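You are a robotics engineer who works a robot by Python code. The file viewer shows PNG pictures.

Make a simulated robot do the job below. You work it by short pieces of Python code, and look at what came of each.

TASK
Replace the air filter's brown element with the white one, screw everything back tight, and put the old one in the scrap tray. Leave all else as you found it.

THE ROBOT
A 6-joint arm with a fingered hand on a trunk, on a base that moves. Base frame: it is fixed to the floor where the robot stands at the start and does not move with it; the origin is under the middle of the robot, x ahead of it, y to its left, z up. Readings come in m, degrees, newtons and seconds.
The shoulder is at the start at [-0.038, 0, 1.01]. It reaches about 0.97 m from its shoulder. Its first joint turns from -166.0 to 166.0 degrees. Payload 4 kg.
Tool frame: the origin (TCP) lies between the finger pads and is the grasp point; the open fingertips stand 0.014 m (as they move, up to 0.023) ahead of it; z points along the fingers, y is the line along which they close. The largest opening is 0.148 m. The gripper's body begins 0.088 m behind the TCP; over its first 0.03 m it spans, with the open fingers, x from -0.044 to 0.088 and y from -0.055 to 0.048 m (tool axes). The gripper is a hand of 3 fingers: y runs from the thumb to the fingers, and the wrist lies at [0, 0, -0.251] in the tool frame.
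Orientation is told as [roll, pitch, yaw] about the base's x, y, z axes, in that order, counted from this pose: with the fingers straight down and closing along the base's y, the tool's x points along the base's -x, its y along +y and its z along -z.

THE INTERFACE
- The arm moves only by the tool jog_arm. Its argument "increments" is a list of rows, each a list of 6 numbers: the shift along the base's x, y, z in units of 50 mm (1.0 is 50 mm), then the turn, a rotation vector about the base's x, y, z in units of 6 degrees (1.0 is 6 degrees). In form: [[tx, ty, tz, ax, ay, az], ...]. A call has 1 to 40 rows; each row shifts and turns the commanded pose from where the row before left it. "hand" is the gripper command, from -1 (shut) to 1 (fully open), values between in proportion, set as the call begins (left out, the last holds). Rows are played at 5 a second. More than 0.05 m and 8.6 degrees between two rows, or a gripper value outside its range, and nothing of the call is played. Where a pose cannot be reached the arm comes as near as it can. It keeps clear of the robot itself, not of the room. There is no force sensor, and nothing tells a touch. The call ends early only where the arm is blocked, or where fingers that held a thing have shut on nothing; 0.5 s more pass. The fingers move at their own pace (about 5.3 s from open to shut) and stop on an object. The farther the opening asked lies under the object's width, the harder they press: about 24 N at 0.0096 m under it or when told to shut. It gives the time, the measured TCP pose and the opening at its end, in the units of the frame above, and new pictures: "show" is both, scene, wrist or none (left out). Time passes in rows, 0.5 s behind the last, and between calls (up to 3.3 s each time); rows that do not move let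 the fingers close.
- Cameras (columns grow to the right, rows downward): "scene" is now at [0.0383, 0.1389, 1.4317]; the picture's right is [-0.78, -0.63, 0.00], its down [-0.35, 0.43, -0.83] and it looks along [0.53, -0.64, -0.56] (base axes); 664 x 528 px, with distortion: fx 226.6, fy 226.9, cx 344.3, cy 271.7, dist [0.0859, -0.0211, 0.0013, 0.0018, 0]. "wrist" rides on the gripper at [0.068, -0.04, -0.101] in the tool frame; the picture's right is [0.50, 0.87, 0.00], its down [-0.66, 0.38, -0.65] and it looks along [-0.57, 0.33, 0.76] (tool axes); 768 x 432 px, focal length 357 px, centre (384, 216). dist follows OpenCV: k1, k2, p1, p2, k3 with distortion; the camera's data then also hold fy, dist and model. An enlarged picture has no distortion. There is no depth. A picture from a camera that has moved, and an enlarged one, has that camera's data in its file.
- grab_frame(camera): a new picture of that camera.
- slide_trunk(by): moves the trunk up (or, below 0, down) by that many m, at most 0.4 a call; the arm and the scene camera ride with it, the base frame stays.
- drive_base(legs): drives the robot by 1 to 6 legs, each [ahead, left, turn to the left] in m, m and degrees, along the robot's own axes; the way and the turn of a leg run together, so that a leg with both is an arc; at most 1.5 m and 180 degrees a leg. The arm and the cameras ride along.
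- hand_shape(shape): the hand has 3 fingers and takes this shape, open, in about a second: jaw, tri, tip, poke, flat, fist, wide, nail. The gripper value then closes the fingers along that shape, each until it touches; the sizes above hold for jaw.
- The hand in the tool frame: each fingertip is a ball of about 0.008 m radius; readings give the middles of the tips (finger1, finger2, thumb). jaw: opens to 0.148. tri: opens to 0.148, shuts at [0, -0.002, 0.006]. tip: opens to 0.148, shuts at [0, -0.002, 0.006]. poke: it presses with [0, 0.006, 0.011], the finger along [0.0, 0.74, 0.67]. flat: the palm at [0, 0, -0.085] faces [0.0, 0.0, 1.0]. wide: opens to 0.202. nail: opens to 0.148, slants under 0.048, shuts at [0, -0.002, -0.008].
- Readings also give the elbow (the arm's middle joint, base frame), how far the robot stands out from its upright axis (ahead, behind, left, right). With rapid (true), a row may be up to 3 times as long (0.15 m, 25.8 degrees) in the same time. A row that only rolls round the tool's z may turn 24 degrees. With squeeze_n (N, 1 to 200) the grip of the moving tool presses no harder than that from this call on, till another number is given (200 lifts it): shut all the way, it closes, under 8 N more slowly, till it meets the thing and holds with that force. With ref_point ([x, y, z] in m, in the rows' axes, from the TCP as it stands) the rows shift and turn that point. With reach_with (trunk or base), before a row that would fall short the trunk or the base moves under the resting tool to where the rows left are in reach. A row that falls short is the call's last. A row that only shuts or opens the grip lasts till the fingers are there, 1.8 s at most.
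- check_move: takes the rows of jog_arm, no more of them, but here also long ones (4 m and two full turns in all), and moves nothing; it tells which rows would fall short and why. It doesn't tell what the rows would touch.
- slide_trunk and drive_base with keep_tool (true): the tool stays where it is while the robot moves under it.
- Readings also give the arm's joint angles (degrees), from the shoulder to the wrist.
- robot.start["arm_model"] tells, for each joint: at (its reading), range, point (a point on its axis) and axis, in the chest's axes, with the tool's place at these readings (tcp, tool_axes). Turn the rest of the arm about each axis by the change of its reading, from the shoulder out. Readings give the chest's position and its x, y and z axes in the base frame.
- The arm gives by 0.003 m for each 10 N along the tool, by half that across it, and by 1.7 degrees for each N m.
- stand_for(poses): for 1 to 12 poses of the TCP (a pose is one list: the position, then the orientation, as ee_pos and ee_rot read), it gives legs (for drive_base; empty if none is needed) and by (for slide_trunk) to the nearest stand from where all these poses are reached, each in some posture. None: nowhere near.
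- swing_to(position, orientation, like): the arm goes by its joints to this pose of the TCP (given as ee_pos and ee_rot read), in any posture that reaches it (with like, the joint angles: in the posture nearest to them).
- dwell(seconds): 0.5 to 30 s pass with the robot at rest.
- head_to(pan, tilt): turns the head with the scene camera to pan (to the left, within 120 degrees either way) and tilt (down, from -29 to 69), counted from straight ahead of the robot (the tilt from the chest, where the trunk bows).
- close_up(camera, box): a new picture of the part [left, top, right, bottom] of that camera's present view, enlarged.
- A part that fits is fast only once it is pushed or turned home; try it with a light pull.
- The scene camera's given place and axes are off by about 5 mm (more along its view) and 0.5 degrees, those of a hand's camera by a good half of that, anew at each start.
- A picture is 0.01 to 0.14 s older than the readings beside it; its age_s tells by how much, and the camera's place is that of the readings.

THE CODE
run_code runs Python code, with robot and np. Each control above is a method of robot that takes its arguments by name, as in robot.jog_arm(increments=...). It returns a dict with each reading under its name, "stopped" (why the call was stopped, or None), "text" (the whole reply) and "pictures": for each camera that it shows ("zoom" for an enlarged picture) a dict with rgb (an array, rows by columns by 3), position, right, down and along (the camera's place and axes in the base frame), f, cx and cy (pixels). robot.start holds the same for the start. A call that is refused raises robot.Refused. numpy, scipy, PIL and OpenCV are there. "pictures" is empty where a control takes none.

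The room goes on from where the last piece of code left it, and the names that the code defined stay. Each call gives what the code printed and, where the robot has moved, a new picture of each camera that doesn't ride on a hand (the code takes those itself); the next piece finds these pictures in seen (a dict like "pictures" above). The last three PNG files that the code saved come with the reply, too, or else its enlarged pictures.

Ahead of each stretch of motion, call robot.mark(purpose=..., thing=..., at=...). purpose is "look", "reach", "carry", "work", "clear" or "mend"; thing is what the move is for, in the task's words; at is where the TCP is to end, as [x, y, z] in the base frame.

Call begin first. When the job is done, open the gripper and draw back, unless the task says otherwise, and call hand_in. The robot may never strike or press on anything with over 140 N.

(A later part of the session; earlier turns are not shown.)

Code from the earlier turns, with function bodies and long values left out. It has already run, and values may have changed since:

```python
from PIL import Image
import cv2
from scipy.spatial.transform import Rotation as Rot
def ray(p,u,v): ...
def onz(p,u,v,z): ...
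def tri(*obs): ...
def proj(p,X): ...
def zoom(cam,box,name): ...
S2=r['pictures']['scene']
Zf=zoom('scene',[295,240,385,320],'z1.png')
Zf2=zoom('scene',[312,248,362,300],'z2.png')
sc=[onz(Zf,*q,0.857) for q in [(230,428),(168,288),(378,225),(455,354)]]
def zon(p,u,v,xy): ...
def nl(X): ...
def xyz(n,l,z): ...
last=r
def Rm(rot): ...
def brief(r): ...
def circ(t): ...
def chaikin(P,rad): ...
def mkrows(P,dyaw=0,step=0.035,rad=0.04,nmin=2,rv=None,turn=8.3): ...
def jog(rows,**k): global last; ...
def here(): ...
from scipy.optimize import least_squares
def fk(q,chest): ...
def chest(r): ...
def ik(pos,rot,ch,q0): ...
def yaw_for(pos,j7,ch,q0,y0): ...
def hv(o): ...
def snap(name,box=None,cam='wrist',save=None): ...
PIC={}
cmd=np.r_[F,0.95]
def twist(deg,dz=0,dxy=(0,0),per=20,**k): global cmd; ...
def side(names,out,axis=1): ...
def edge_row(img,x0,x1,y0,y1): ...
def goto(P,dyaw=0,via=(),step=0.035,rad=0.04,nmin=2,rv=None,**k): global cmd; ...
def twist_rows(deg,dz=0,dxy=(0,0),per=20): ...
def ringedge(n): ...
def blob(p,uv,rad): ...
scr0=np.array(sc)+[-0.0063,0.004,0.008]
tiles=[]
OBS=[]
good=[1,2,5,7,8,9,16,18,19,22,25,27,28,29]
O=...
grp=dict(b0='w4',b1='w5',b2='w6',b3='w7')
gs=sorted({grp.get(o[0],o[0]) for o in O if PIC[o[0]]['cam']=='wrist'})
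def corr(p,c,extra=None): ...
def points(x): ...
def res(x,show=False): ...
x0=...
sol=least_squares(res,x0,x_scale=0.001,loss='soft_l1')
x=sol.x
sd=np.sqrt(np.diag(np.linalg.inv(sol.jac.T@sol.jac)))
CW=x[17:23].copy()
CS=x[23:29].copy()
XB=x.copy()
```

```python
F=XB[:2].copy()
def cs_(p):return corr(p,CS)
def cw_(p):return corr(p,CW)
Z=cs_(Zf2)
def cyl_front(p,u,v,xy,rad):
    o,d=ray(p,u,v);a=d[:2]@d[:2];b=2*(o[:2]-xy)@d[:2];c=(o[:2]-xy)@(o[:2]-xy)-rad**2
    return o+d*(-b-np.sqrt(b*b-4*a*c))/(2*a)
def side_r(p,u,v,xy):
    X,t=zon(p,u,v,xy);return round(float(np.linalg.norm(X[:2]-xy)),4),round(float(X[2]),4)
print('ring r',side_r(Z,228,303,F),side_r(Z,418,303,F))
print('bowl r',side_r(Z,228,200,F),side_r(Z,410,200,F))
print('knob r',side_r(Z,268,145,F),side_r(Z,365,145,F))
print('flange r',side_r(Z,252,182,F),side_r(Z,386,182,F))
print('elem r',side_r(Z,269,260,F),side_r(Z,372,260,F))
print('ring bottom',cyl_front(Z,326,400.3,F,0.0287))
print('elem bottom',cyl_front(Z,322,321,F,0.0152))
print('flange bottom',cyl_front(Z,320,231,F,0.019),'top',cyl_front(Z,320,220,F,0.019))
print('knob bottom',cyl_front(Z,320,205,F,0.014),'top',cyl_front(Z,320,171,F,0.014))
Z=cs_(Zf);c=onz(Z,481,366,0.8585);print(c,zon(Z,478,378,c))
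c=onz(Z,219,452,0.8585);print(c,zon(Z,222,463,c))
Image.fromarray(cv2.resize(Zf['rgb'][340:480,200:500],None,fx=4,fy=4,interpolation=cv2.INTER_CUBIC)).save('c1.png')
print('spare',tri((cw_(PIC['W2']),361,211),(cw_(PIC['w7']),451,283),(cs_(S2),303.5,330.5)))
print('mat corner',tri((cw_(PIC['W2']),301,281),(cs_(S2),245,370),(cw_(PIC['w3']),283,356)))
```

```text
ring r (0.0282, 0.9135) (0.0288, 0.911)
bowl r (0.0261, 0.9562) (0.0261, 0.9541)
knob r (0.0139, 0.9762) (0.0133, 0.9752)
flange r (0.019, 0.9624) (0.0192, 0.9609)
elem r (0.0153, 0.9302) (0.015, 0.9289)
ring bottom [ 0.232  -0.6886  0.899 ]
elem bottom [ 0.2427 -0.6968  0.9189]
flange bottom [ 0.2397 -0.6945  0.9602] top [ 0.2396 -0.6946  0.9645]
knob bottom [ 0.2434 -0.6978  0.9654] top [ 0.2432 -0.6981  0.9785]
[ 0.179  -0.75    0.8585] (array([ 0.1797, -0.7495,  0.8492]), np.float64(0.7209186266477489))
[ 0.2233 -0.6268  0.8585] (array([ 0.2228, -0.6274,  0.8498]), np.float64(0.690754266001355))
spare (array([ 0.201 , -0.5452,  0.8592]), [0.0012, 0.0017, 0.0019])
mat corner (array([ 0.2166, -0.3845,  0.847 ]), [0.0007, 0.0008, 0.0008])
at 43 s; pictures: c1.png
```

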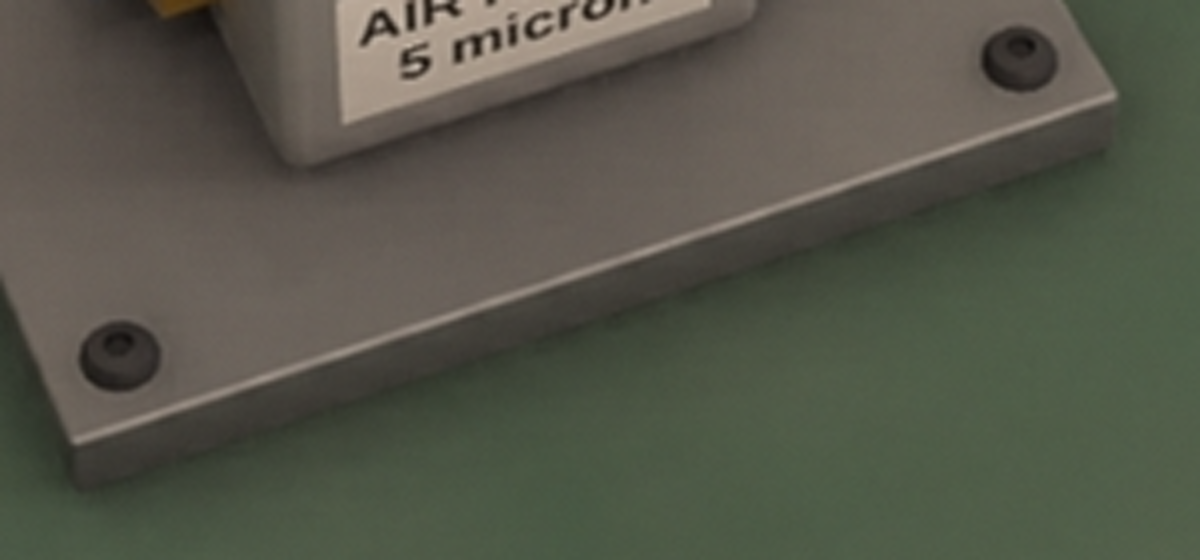

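```python
PB=xyz(0.46,-0.72,0.900);print(PB)
robot.mark(purpose='carry',thing="air filter's bowl",at=PB.tolist())
a=np.r_[F+[0.0002,-0.0003],0.966];b=np.r_[F+[0.0002,-0.0003],1.045]
r1=np.vstack([mkrows([cmd,a],nmin=2),np.tile(np.r_[(b-a)/0.05/5,0,0,0],(5,1))])
end=np.r_[PB[:2],0.904]
r2=mkrows([b,np.r_[b[:2],1.075],np.r_[PB[:2],1.075],end],dyaw=-110,step=0.03,rad=0.06)
rows=np.vstack([r1,r2]);print(len(rows),robot.check_move(increments=rows.tolist())['text'])
r=jog(rows);cmd=end
snap('w13');snap('s6',[305,240,415,320],'scene')
```

```text
[ 0.1612 -0.8391  0.9   ]
21 every row is in reach
fingertips at the last pose, as now bent (base frame): [[0.145, -0.865, 0.898], [0.148, -0.813, 0.899], [0.191, -0.84, 0.899]]
t 47.8 pos [ 0.1605 -0.8391  0.9028] rot [0.0, 0.0, 86.6] open 0.0458 stopped None
  J [13.6, 18.8, 0.0, 94.3, 3.3, 56.0, 145.9] tips [[0.026, 0.0148, 0.006], [-0.0263, 0.0156, 0.0045], [0.0001, -0.0301, 0.0047]] trunk [-0.159, 0.158] base [-0.2375, -0.55, -22.3]
at 48 s; pictures: scene, w13.png, s6.png
```

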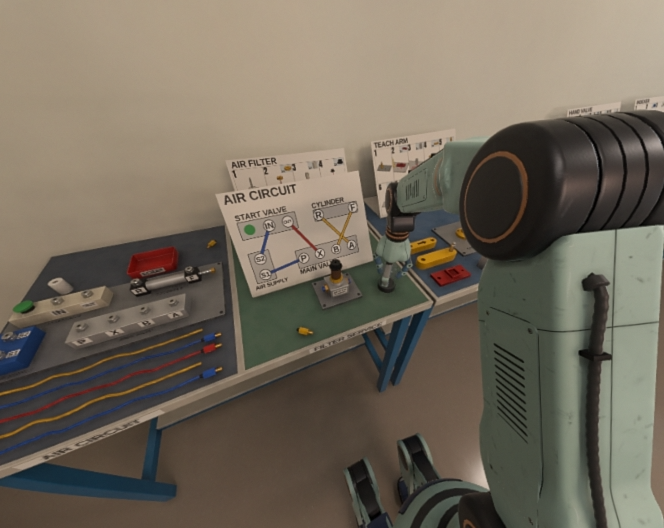

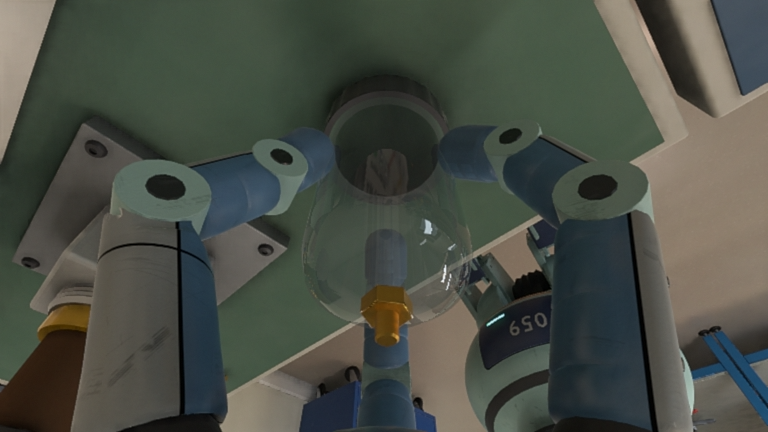

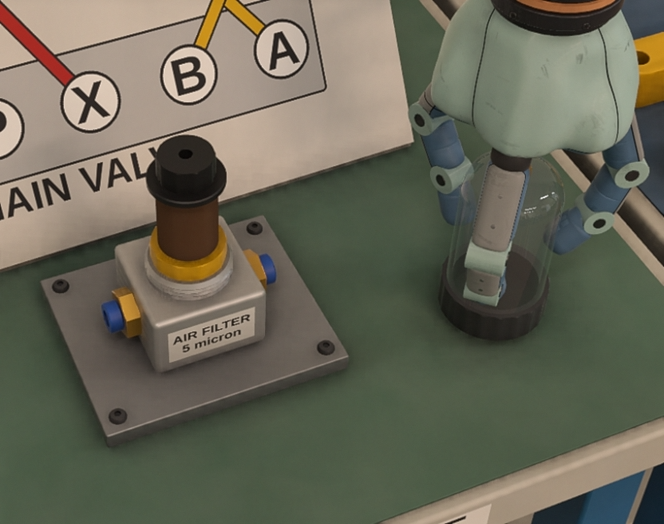

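```python
r=goto(cmd+[0,0,-0.005],nmin=3);print(cmd)
snap('k0',[312,248,362,300],'scene');
```

```text
t 48.5 pos [ 0.161  -0.8387  0.9005] rot [-0.2, 0.0, 86.7] open 0.0458 stopped None
  J [13.6, 19.0, 0.0, 94.5, 3.3, 55.5, 145.8] tips [[0.0258, 0.0151, 0.005], [-0.0263, 0.0156, 0.0045], [0.0001, -0.0301, 0.0047]] trunk [-0.159, 0.158] base [-0.2375, -0.55, -22.3]
[ 0.1612 -0.8391  0.899 ]
at 49 s; pictures: scene, k0.png
```

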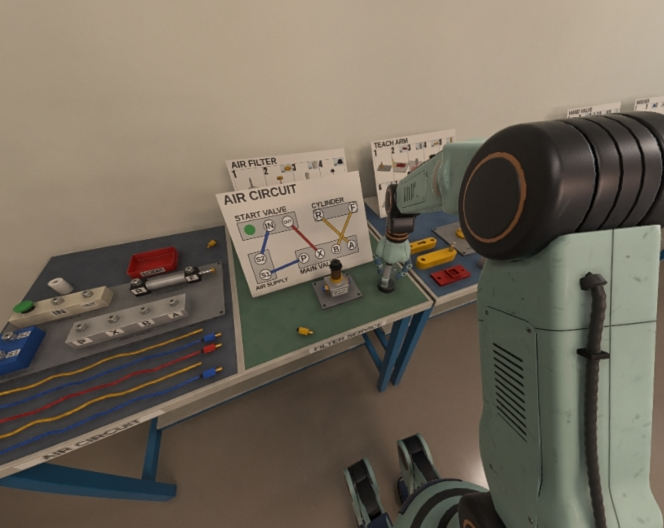

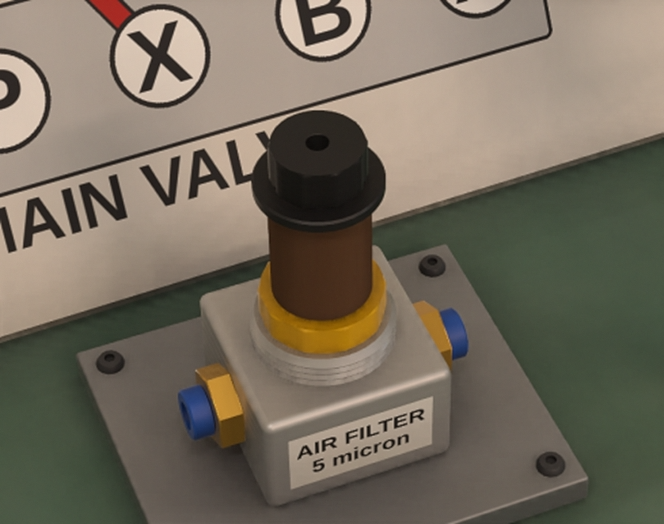

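```python
BOWL_TCP=here().copy();snap('w14')
robot.mark(purpose='clear',thing="air filter's bowl",at=[PB[0],PB[1],1.0])
r=jog(np.zeros((1,6)),hand=hv(0.068))
snap('w15')
r=goto(np.r_[PB[:2],0.985])
snap('w16')
robot.mark(purpose='reach',thing="air filter's black knob",at=[F[0],F[1],0.979])
r=goto(np.r_[F+[0.0003,0],0.983],via=[np.r_[PB[:2],1.025],np.r_[F,1.025]],step=0.03,rad=0.03,hand=hv(0.044))
snap('w17',[264,70,504,230]);snap('k1',[312,240,362,292],'scene')
def tipsw(p):return p['ee_pos']+p['tips']@Rm(p['ee_rot']).T
def drawtips(n,extra=()):
    p=PIC[n];q=cs_(p) if p['cam']=='scene' else cw_(p);im=p['rgb'].copy()
    for X in tipsw(p):
        u,v=proj(q,X)[0];cv2.circle(im,(int(u),int(v)),int(0.008*q['f']/np.linalg.norm(X-q['position'])),(255,0,0),1)
    for X in extra:
        u,v=proj(q,X)[0];cv2.circle(im,(int(u),int(v)),1,(0,255,0),-1)
    return im
Image.fromarray(np.concatenate([drawtips('k1'),drawtips('sb6')],1)).save('c1.png');Image.fromarray(drawtips('w17')).save('c2.png')
```

```text
t 49.5 pos [ 0.1603 -0.8388  0.9002] rot [-0.1, -0.1, 86.7] open 0.0686 stopped None
  J [13.6, 19.2, 0.0, 94.6, 3.3, 55.4, 145.7] tips [[0.0358, 0.0209, 0.0058], [-0.0369, 0.0212, 0.0049], [-0.0004, -0.0418, 0.0067]] trunk [-0.159, 0.158] base [-0.2375, -0.55, -22.3]
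t 50.8 pos [ 0.1617 -0.8387  0.9867] rot [-0.2, 0.0, 86.6] open 0.0685 stopped None
  J [14.1, 14.1, 0.0, 87.4, 3.0, 67.6, 146.0] tips [[0.0358, 0.0209, 0.0058], [-0.0369, 0.0212, 0.0049], [-0.0004, -0.0418, 0.0067]] trunk [-0.159, 0.158] base [-0.2375, -0.55, -22.3]
t 53.2 pos [ 0.2557 -0.7069  0.9832] rot [-0.2, -0.1, 86.6] open 0.0429 stopped None
  J [-4.9, 17.9, 0.0, 81.4, -0.9, 69.6, 166.1] tips [[0.0263, 0.015, 0.0071], [-0.026, 0.0147, 0.0058], [0.0, -0.0293, 0.0059]] trunk [-0.159, 0.158] base [-0.2375, -0.55, -22.3]
at 53 s; pictures: scene, k1.png, c1.png, c2.png
```

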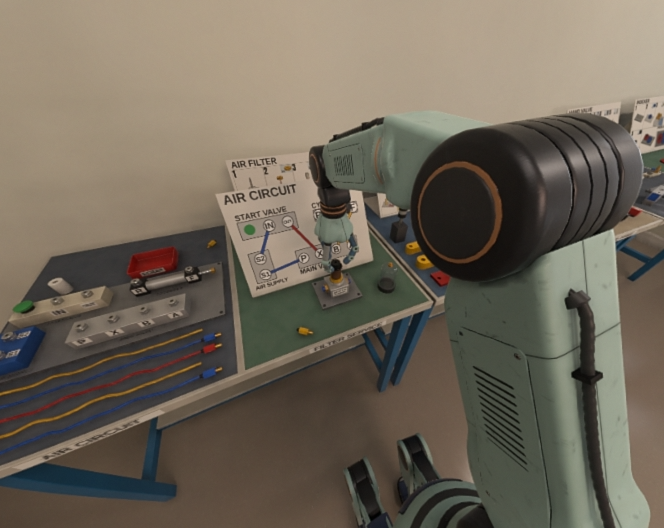

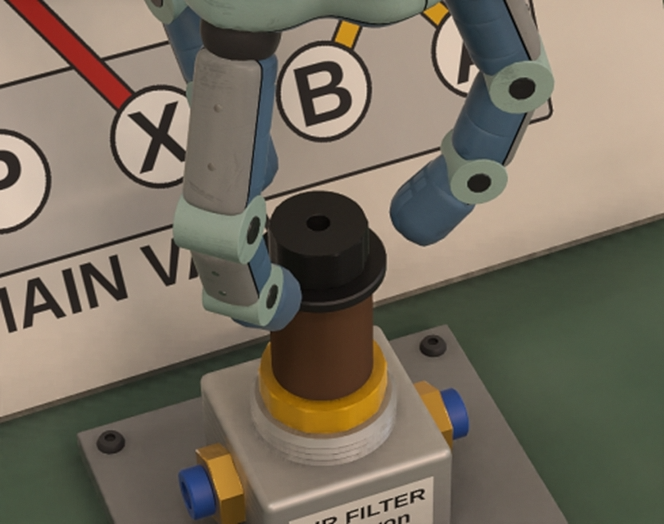

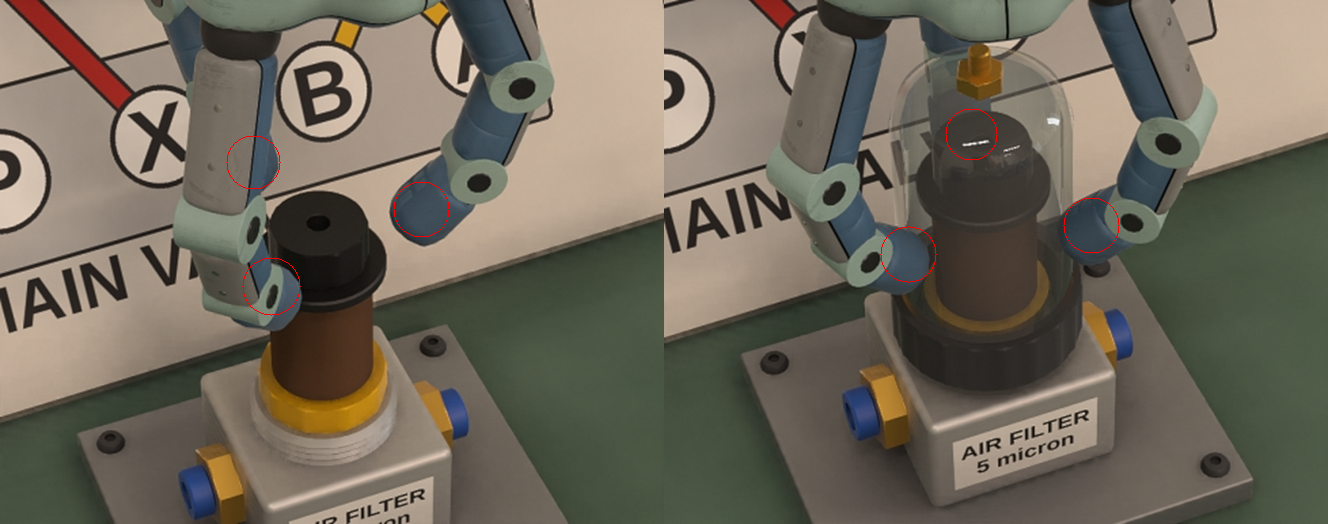

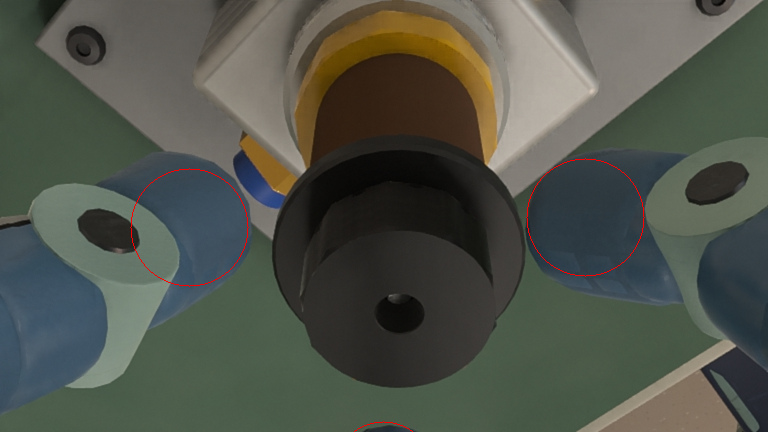

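```python
r=goto(np.r_[F+[-0.0002,0.0001],0.9788])
robot.mark(purpose='work',thing="air filter's black knob (unscrew)",at=[F[0],F[1],0.983])
r=jog(np.zeros((1,6)),hand=-1);print(circ(last['fingertips']))
KB=[264,70,504,230];SB=[312,240,362,292]
snap('w18',KB);snap('k2',SB,'scene')
Image.fromarray(drawtips('k2')).save('c1.png')
```

```text
t 54.1 pos [ 0.2544 -0.707   0.9795] rot [-0.1, -0.1, 86.7] open 0.0429 stopped None
  J [-4.9, 18.0, 0.0, 81.9, -0.9, 68.9, 166.1] tips [[0.0263, 0.015, 0.0071], [-0.026, 0.0147, 0.0058], [0.0, -0.0293, 0.0059]] trunk [-0.159, 0.158] base [-0.2375, -0.55, -22.3]
t 55.3 pos [ 0.2546 -0.7073  0.9794] rot [-0.1, -0.1, 86.7] open 0.0211 stopped None
  J [-4.9, 18.1, 0.0, 81.9, -0.9, 69.0, 166.1] tips [[0.0178, 0.01, 0.0065], [-0.0154, 0.0093, 0.0057], [-0.0003, -0.0182, 0.0059]] trunk [-0.159, 0.158] base [-0.2375, -0.55, -22.3]
(array([0.0014, 0.0006]), np.float64(0.0188995111690817))
at 55 s; pictures: scene, w18.png, k2.png, c1.png
```

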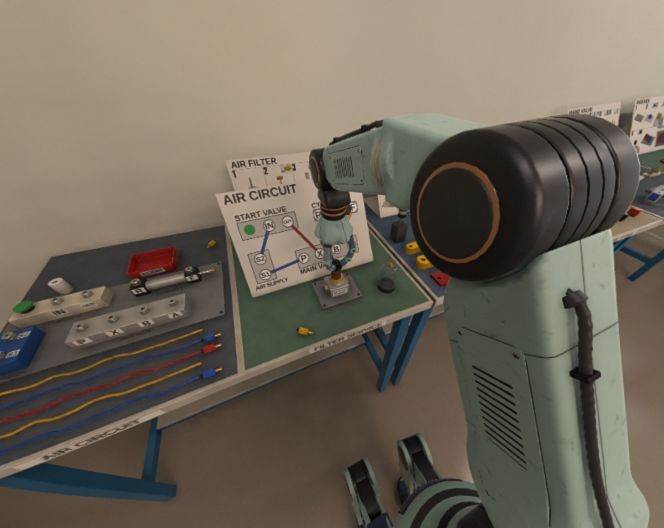

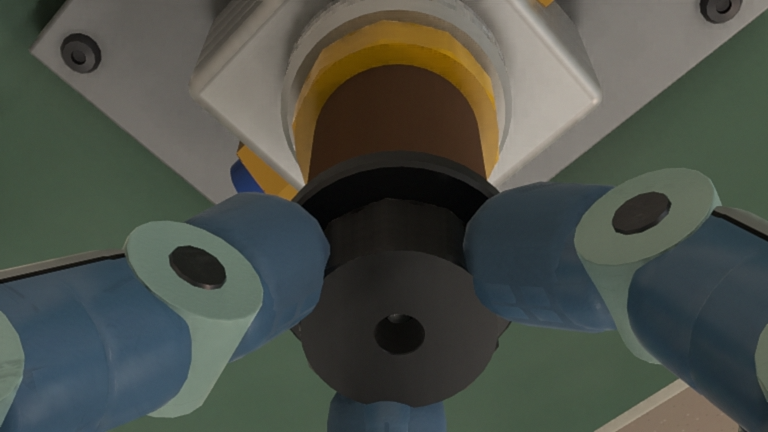

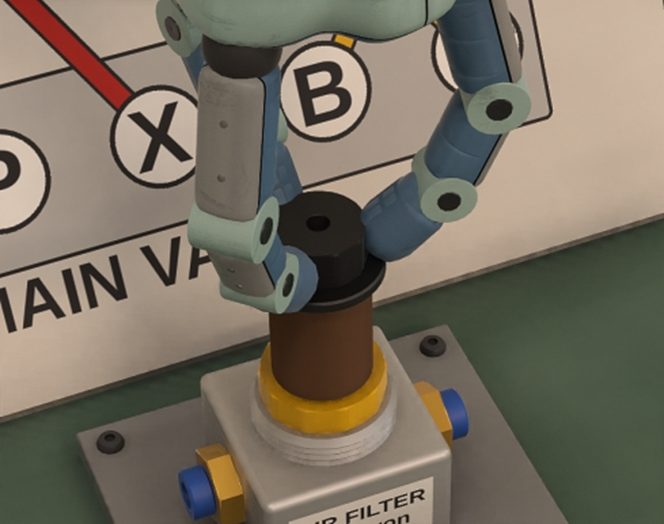

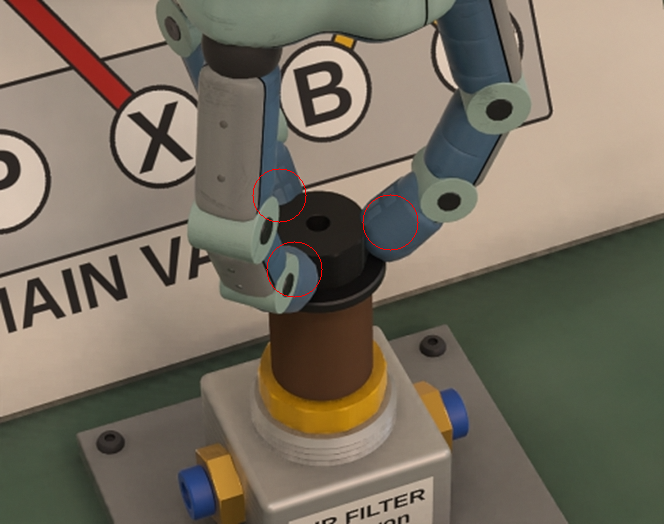

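```python
def flangeedge(n,y0=280,y1=330):
    im=PIC[n]['rgb'][y0:y1,318:330].astype(float);g=(im[...,0]-im[...,2]).mean(1);return g.round(0)
r=twist(333,dz=0.003,dxy=(0,0.0003),per=22);print(cmd,circ(last['fingertips']))
snap('w19',KB);snap('k3',SB,'scene')
print(flangeedge('k2'));print(flangeedge('k3'))
```

```text
t 59.1 pos [ 0.2549 -0.707   0.9793] rot [0.0, 0.2, 59.8] open 0.0219 stopped None
  J [-5.0, 18.0, 0.0, 81.7, -1.3, 69.1, -166.8] tips [[0.018, 0.0088, 0.0067], [-0.014, 0.0084, 0.0047], [-0.0003, -0.0182, 0.0059]] trunk [-0.159, 0.158] base [-0.2375, -0.55, -22.3]
[ 0.2541 -0.7062  0.9818] (array([ 0.0021, -0.0001]), np.float64(0.01822870469755514))
[ 4.  3.  3.  4.  4.  4.  4.  4.  4.  4.  3.  3.  3.  2.  3.  3.  3.  3.
  3.  3.  4.  5.  8. 10. 10.  9.  7.  6.  6.  6.  7. 10. 17. 25. 31. 34.
 35. 36. 36. 36. 37. 38. 39. 40. 40. 40. 40. 40. 41. 41.]
[ 5.  5.  5.  5.  5.  5.  4.  4.  3.  3.  3.  3.  4.  3.  4.  3.  3.  4.
  4.  6.  8. 10. 10.  9.  7.  6.  5.  6.  7. 11. 19. 29. 35. 37. 38. 38.
 39. 40. 40. 40. 41. 42. 42. 43. 43. 42. 42. 42. 43. 42.]
at 59 s; pictures: scene, w19.png, k3.png
```

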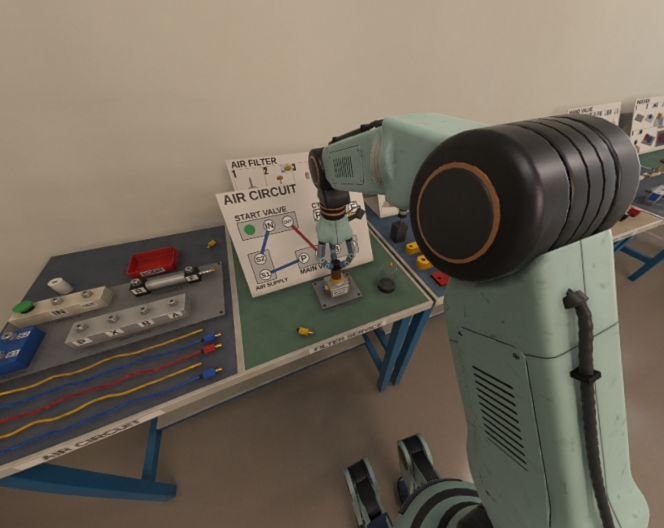

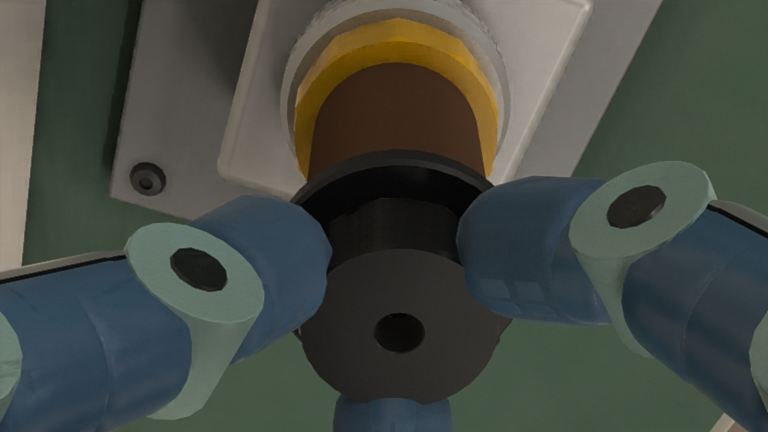

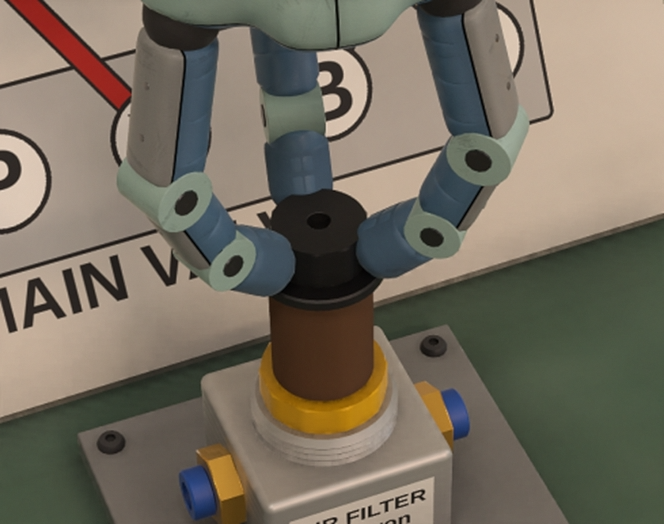

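```python
def fe(n):
    g=flangeedge(n,270,335);hi=g[-6:].mean();i=len(g)-1
    while i>0 and g[i]>0.55*hi:i-=1
    return round(float(270+i+(0.55*hi-g[i])/(g[i+1]-g[i])),2)
r=jog(np.zeros((1,6)),hand=hv(0.038))
r=twist(-333,dz=-0.0028,per=23.5)
r=jog(np.zeros((1,6)),hand=-1);print(cmd)
snap('w20',KB);snap('k4',SB,'scene')
r=twist(333,dz=0.0035,per=22);print(cmd,circ(last['fingertips']))
snap('w21',KB);snap('k5',SB,'scene')
print([fe('k%d'%i) for i in range(2,6)])
```

```text
t 60.3 pos [ 0.2528 -0.7065  0.9827] rot [-0.1, 0.2, 59.7] open 0.0386 stopped None
  J [-5.0, 17.8, 0.0, 81.7, -1.2, 69.4, -166.8] tips [[0.0239, 0.0134, 0.0059], [-0.0232, 0.0128, 0.0065], [-0.0002, -0.0272, 0.0056]] trunk [-0.159, 0.158] base [-0.2375, -0.55, -22.3]
t 63.9 pos [ 0.2541 -0.7049  0.9797] rot [-0.1, 0.0, 86.4] open 0.0386 stopped None
  J [-4.9, 18.0, 0.0, 81.9, -1.0, 69.0, 166.3] tips [[0.0247, 0.0144, 0.0056], [-0.024, 0.0136, 0.0063], [-0.0002, -0.0272, 0.0056]] trunk [-0.159, 0.158] base [-0.2375, -0.55, -22.3]
t 65.2 pos [ 0.2541 -0.7052  0.9796] rot [0.3, 0.1, 86.8] open 0.0237 stopped None
  J [-5.0, 18.1, 0.0, 81.7, -1.2, 69.2, 166.1] tips [[0.0181, 0.0106, 0.0062], [-0.0172, 0.0101, 0.0065], [0.0003, -0.018, 0.0058]] trunk [-0.159, 0.158] base [-0.2375, -0.55, -22.3]
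[ 0.2541 -0.7062  0.979 ]
t 69.0 pos [ 0.2538 -0.7073  0.9815] rot [0.1, 0.2, 60.0] open 0.0223 stopped None
  J [-5.0, 18.0, 0.0, 81.7, -1.3, 69.3, -167.0] tips [[0.0166, 0.0108, 0.0075], [-0.0159, 0.009, 0.0053], [0.0003, -0.018, 0.0058]] trunk [-0.159, 0.158] base [-0.2375, -0.55, -22.3]
[ 0.2541 -0.7062  0.9825] (array([0.0009, 0.0007]), np.float64(0.01870423868124942))
[312.67, 310.46, 310.09, 307.96]
at 69 s; pictures: scene, k4.png, w21.png, k5.png
```

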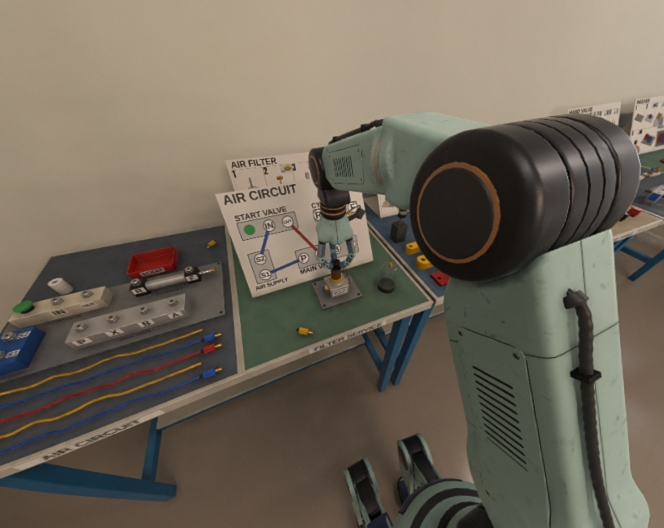

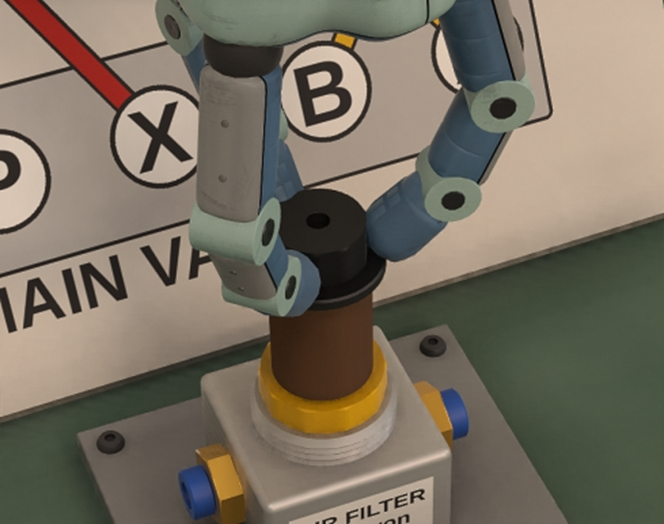

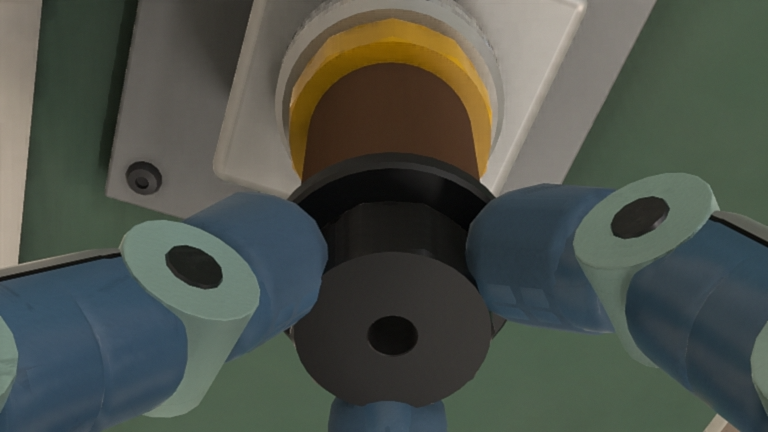

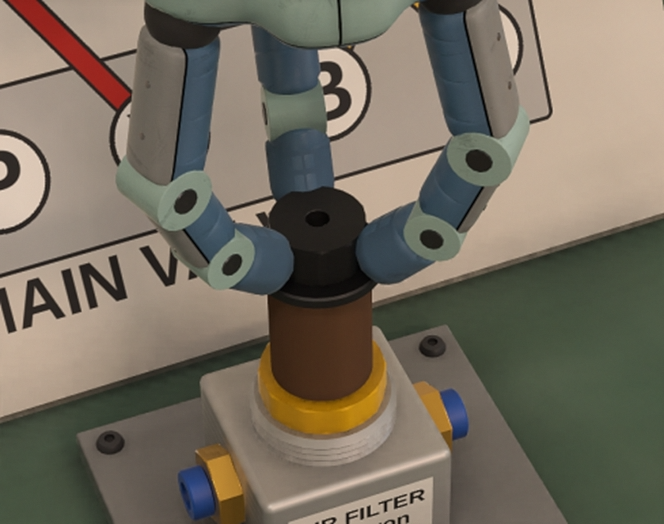

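```python
r=jog(np.zeros((1,6)),hand=hv(0.038))
r=twist(-333,dz=-0.0025,dxy=(0.0002,-0.0005),per=23.5)
r=jog(np.zeros((1,6)),hand=-1);print(cmd);zk0=here()[2]
snap('w22',KB);snap('k6',SB,'scene')
r=twist(110,dz=0.0038,per=22);print(cmd,circ(last['fingertips']))
snap('w23',KB);snap('k7',SB,'scene')
print([fe('k%d'%i) for i in range(2,8)])
```

```text
t 70.1 pos [ 0.2538 -0.706   0.9823] rot [-0.2, -0.2, 59.7] open 0.0396 stopped None
  J [-4.9, 17.7, 0.0, 81.9, -0.9, 69.1, -166.9] tips [[0.0235, 0.0135, 0.0067], [-0.0229, 0.0135, 0.0058], [-0.0004, -0.028, 0.0057]] trunk [-0.159, 0.158] base [-0.2375, -0.55, -22.3]
t 73.7 pos [ 0.2534 -0.7058  0.981 ] rot [-0.1, -0.2, 86.5] open 0.0394 stopped None
  J [-4.9, 18.1, 0.0, 81.8, -0.7, 69.2, 166.2] tips [[0.0239, 0.0139, 0.0062], [-0.0231, 0.0132, 0.0065], [-0.0004, -0.028, 0.0057]] trunk [-0.159, 0.158] base [-0.2375, -0.55, -22.3]
t 75.4 pos [ 0.2535 -0.7057  0.981 ] rot [0.3, -0.1, 86.7] open 0.0234 stopped None
  J [-5.0, 18.2, 0.0, 81.6, -1.0, 69.4, 166.0] tips [[0.0194, 0.0115, 0.0058], [-0.0155, 0.0095, 0.0061], [-0.0003, -0.0186, 0.0064]] trunk [-0.159, 0.158] base [-0.2375, -0.55, -22.3]
[ 0.2543 -0.7067  0.98  ]
t 77.1 pos [ 0.253  -0.7074  0.9809] rot [0.4, -0.4, -162.9] open 0.0223 stopped None
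  J [-5.1, 17.8, 0.0, 82.1, -1.6, 69.1, 56.1] tips [[0.0185, 0.0132, 0.0058], [-0.0166, 0.0095, 0.0058], [0.0002, -0.0171, 0.0051]] trunk [-0.159, 0.158] base [-0.2375, -0.55, -22.3]
[ 0.2543 -0.7067  0.9838] (array([0.0019, 0.0026]), np.float64(0.019735207015470144))
[312.67, 310.46, 310.09, 307.96, 307.69, 307.14]
at 77 s; pictures: scene, k6.png, w23.png, k7.png
```

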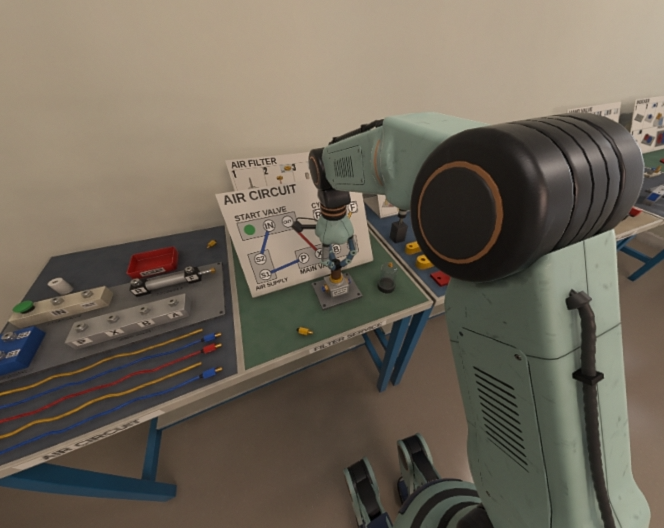

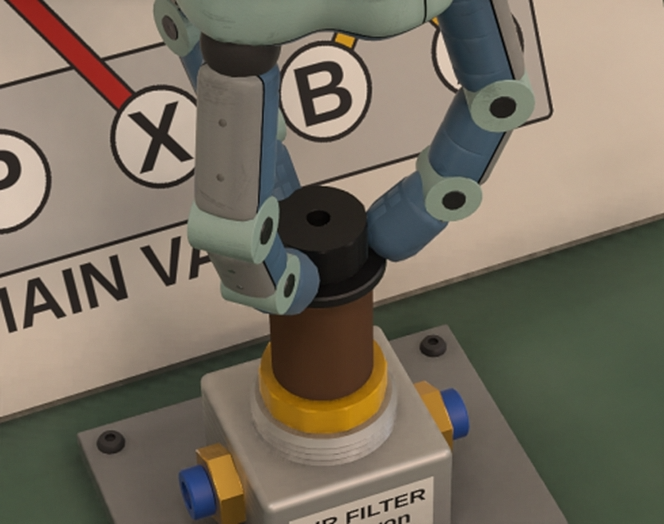

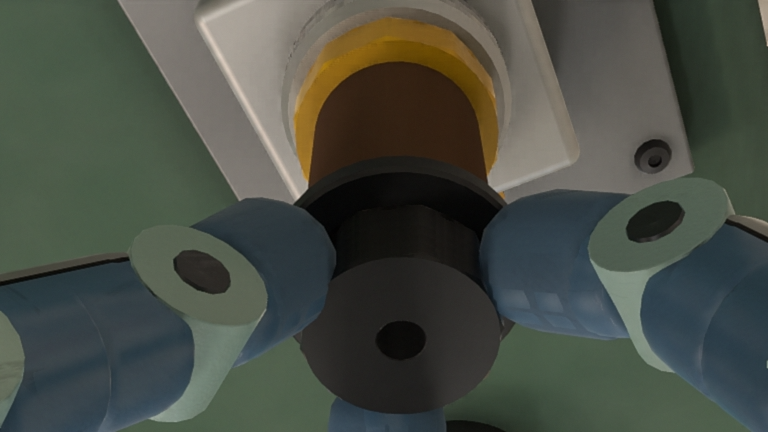

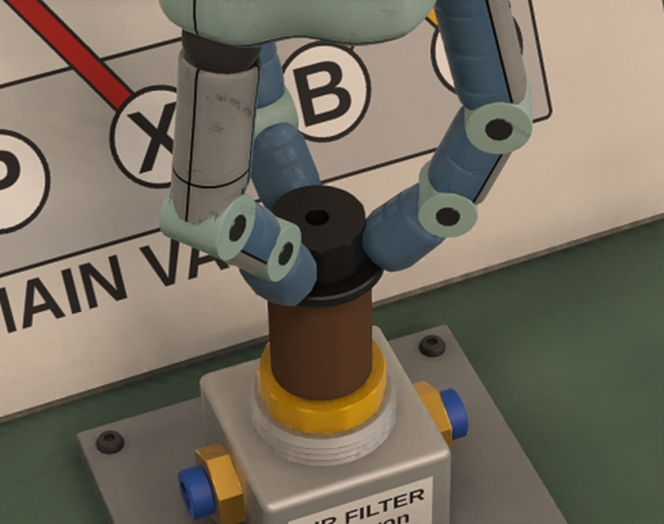

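```python
r=twist(223,dz=0.0006,per=22);print(cmd,circ(last['fingertips']))
snap('w24',KB);snap('k8',SB,'scene')
print([fe('k%d'%i) for i in range(2,9)])
```

```text
t 79.9 pos [ 0.2558 -0.7067  0.9812] rot [0.3, 0.2, 59.6] open 0.0215 stopped None
  J [-4.9, 18.2, 0.0, 81.3, -1.1, 69.8, -166.8] tips [[0.0179, 0.012, 0.0071], [-0.0166, 0.0095, 0.0058], [-0.0001, -0.0176, 0.006]] trunk [-0.159, 0.158] base [-0.2375, -0.55, -22.3]
[ 0.2543 -0.7067  0.9844] (array([0.0013, 0.0018]), np.float64(0.019473702571906004))
[312.67, 310.46, 310.09, 307.96, 307.69, 307.14, 305.95]
at 80 s; pictures: scene, w24.png, k8.png
```

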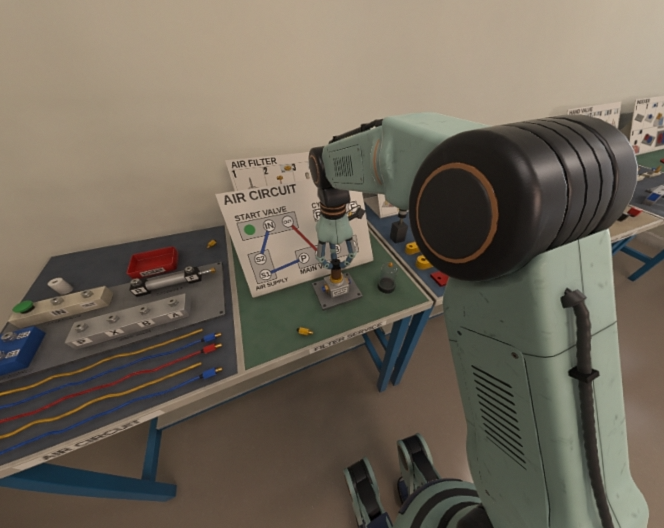

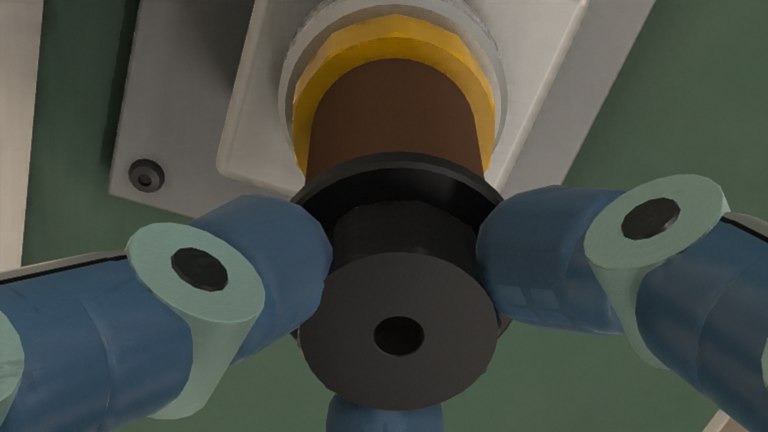

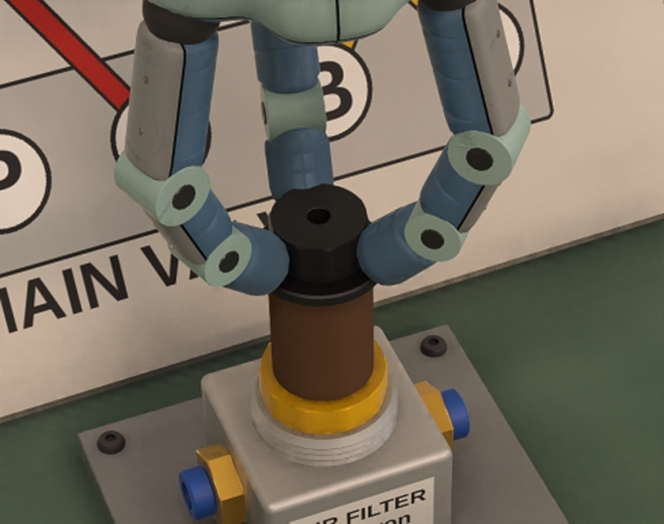

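```python
r=jog(np.zeros((1,6)),hand=hv(0.038))
r=twist(-333,dz=-0.0034,per=23.5)
r=jog(np.zeros((1,6)),hand=-1);print(cmd);zk0=here()[2]
snap('w25',KB);snap('k9',SB,'scene')
r=twist(140,dz=0.0038,per=22);print(cmd,circ(last['fingertips']))
snap('w26',KB);snap('k10',SB,'scene')
print([fe('k%d'%i) for i in range(2,11)])
```

```text
t 80.9 pos [ 0.2533 -0.7057  0.9851] rot [-0.1, 0.1, 59.9] open 0.0383 stopped None
  J [-5.0, 17.8, 0.0, 81.4, -1.2, 69.7, -166.8] tips [[0.0233, 0.0135, 0.0062], [-0.0232, 0.0135, 0.0056], [-0.0006, -0.0276, 0.006]] trunk [-0.159, 0.158] base [-0.2375, -0.55, -22.3]
t 84.5 pos [ 0.2543 -0.7058  0.9815] rot [0.0, -0.1, 86.5] open 0.0384 stopped None
  J [-5.0, 17.8, 0.0, 82.0, -1.0, 69.1, 166.4] tips [[0.0233, 0.0135, 0.0062], [-0.0232, 0.0135, 0.0056], [-0.0006, -0.0276, 0.006]] trunk [-0.159, 0.158] base [-0.2375, -0.55, -22.3]
t 86.2 pos [ 0.2545 -0.7058  0.9811] rot [-0.1, 0.0, 86.7] open 0.0253 stopped None
  J [-5.0, 17.9, 0.0, 81.9, -1.0, 69.1, 166.2] tips [[0.0165, 0.0107, 0.0046], [-0.0147, 0.0098, 0.0047], [0.0002, -0.0189, 0.0045]] trunk [-0.159, 0.158] base [-0.2375, -0.55, -22.3]
[ 0.2543 -0.7067  0.981 ]
t 88.2 pos [ 0.2533 -0.7089  0.9827] rot [-0.2, -0.1, -133.4] open 0.0254 stopped None
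  J [-4.8, 18.0, 0.0, 81.6, -1.0, 69.5, 26.0] tips [[0.0158, 0.0106, 0.0051], [-0.0152, 0.0077, 0.0048], [-0.0002, -0.0172, 0.0057]] trunk [-0.159, 0.158] base [-0.2375, -0.5501, -22.3]
[ 0.2543 -0.7067  0.9848] (array([0.0011, 0.0006]), np.float64(0.017801552914050705))
[312.67, 310.46, 310.09, 307.96, 307.69, 307.14, 305.95, 305.07, 305.88]
at 88 s; pictures: scene, k9.png, w26.png, k10.png
```

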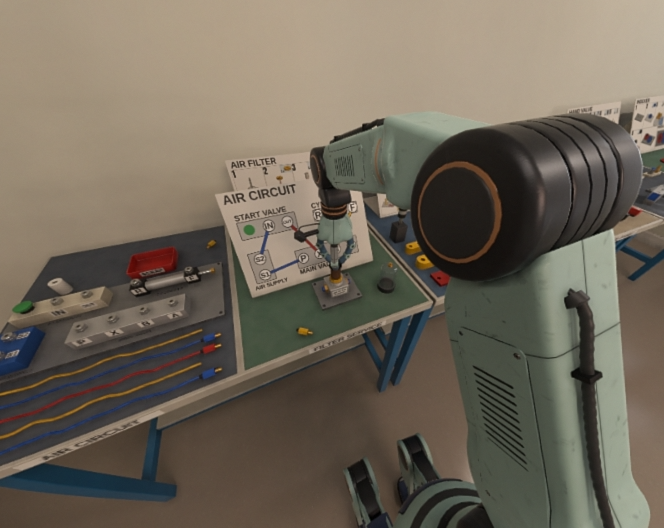

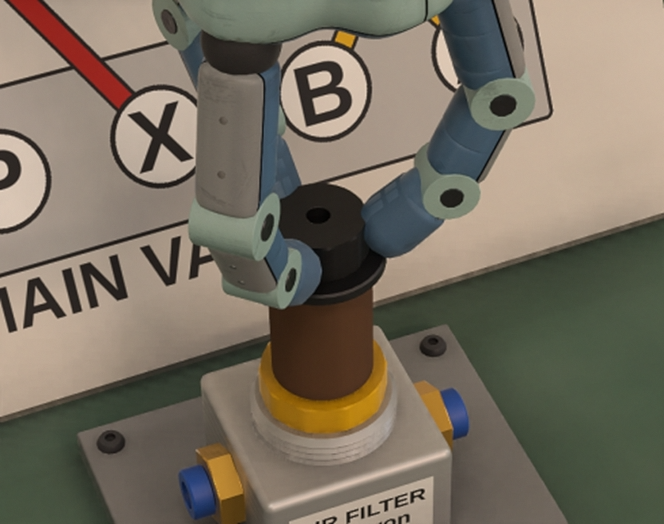

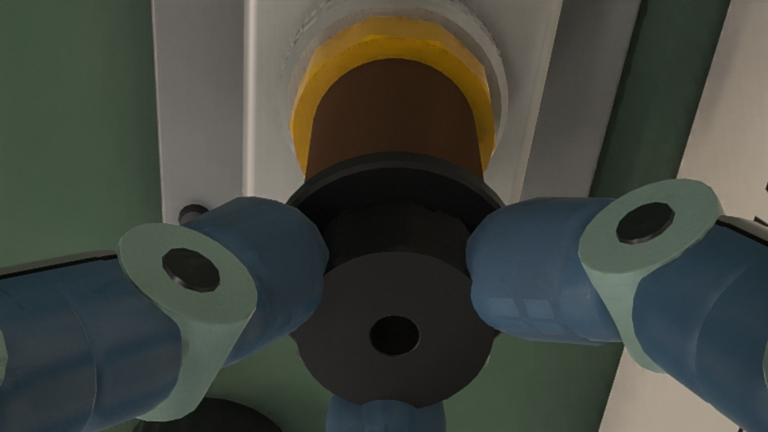

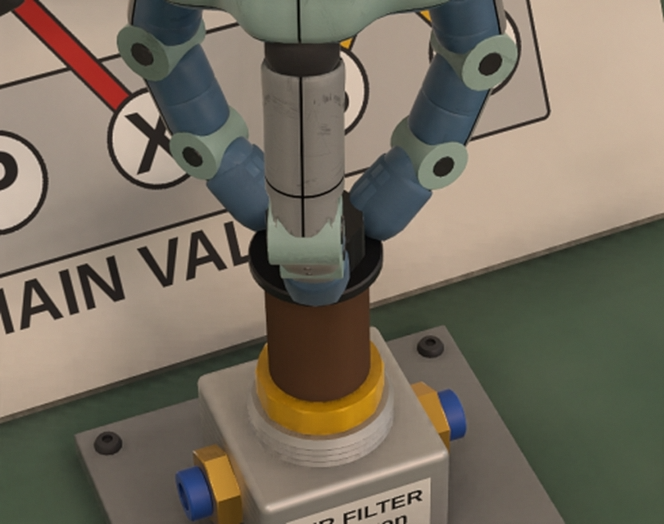

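```python
r=twist(193,dz=0.0008,per=22);print(cmd,circ(last['fingertips']))
snap('w27',KB);snap('k11',SB,'scene')
print([fe('k%d'%i) for i in range(2,12)])
```

```text
t 90.6 pos [ 0.2547 -0.7064  0.9809] rot [0.3, 0.1, 60.0] open 0.0253 stopped None
  J [-5.0, 18.0, 0.0, 81.3, -1.1, 69.8, -166.9] tips [[0.0183, 0.0101, 0.0052], [-0.0128, 0.0089, 0.0054], [-0.0002, -0.019, 0.0049]] trunk [-0.159, 0.158] base [-0.2375, -0.55, -22.3]
[ 0.2543 -0.7067  0.9856] (array([ 0.0031, -0.0007]), np.float64(0.01860789623189126))
[312.67, 310.46, 310.09, 307.96, 307.69, 307.14, 305.95, 305.07, 305.88, 303.44]
at 91 s; pictures: scene, w27.png, k11.png
```

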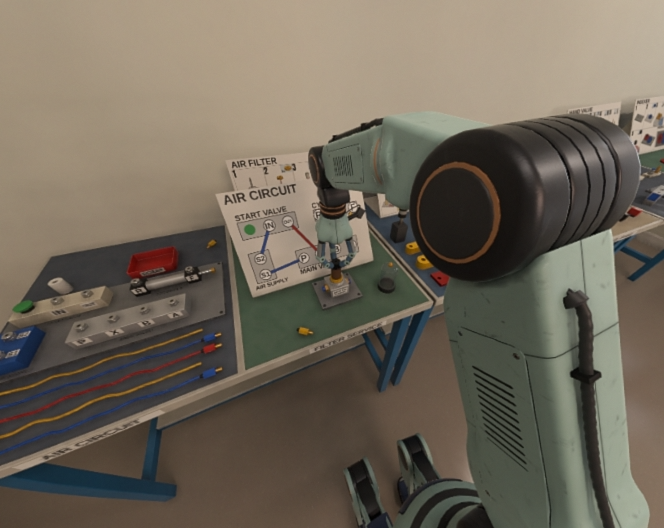

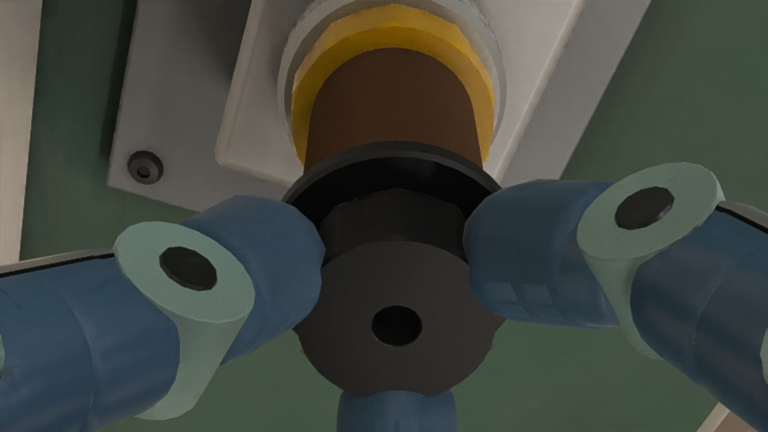

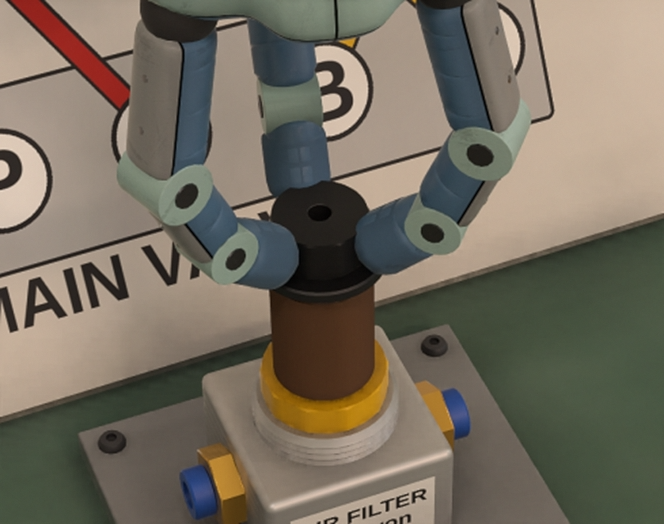

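```python
r=jog(np.zeros((1,6)),hand=hv(0.038))
r=twist(-333,dz=-0.0036,dxy=(0,-0.0002),per=23.5)
r=jog(np.zeros((1,6)),hand=-1);print(cmd);zk0=here()[2]
snap('w28',KB);snap('k12',SB,'scene')
r=twist(200,dz=0.0038,per=22);print(cmd,circ(last['fingertips']))
snap('w29',KB);snap('k13',SB,'scene')
print([fe('k%d'%i) for i in range(2,14)])
```

```text
t 91.6 pos [ 0.2545 -0.7058  0.9861] rot [0.0, 0.2, 59.6] open 0.0377 stopped None
  J [-5.0, 17.8, 0.0, 81.1, -1.1, 70.1, -166.7] tips [[0.0224, 0.0131, 0.0056], [-0.023, 0.0144, 0.0063], [0.0005, -0.0262, 0.0058]] trunk [-0.159, 0.158] base [-0.2375, -0.55, -22.3]
t 95.1 pos [ 0.2544 -0.7072  0.9842] rot [-0.1, -0.2, 86.6] open 0.0384 stopped None
  J [-4.8, 17.8, 0.0, 81.6, -0.7, 69.5, 166.0] tips [[0.0224, 0.0131, 0.0056], [-0.023, 0.0144, 0.0063], [0.0002, -0.0264, 0.0061]] trunk [-0.159, 0.158] base [-0.2375, -0.55, -22.3]
t 96.3 pos [ 0.2548 -0.7066  0.9821] rot [-0.1, -0.1, 87.0] open 0.0226 stopped None
  J [-4.9, 17.9, 0.0, 81.6, -0.8, 69.5, 165.7] tips [[0.0184, 0.0111, 0.0053], [-0.0152, 0.0092, 0.005], [-0.0007, -0.0171, 0.0064]] trunk [-0.159, 0.158] base [-0.2374, -0.55, -22.3]
[ 0.2543 -0.7069  0.982 ]
t 98.9 pos [ 0.2519 -0.7085  0.9873] rot [0.1, -0.3, -73.1] open 0.0224 stopped None
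  J [-4.9, 17.5, 0.0, 81.4, -1.2, 69.8, -34.0] tips [[0.0178, 0.0098, 0.0047], [-0.0152, 0.0092, 0.005], [-0.0007, -0.0171, 0.0064]] trunk [-0.159, 0.158] base [-0.2374, -0.55, -22.3]
[ 0.2543 -0.7069  0.9858] (array([0.0015, 0.0012]), np.float64(0.018458361882436856))
[312.67, 310.46, 310.09, 307.96, 307.69, 307.14, 305.95, 305.07, 305.88, 303.44, 303.57, 300.89]
at 99 s; pictures: scene, k12.png, w29.png, k13.png
```

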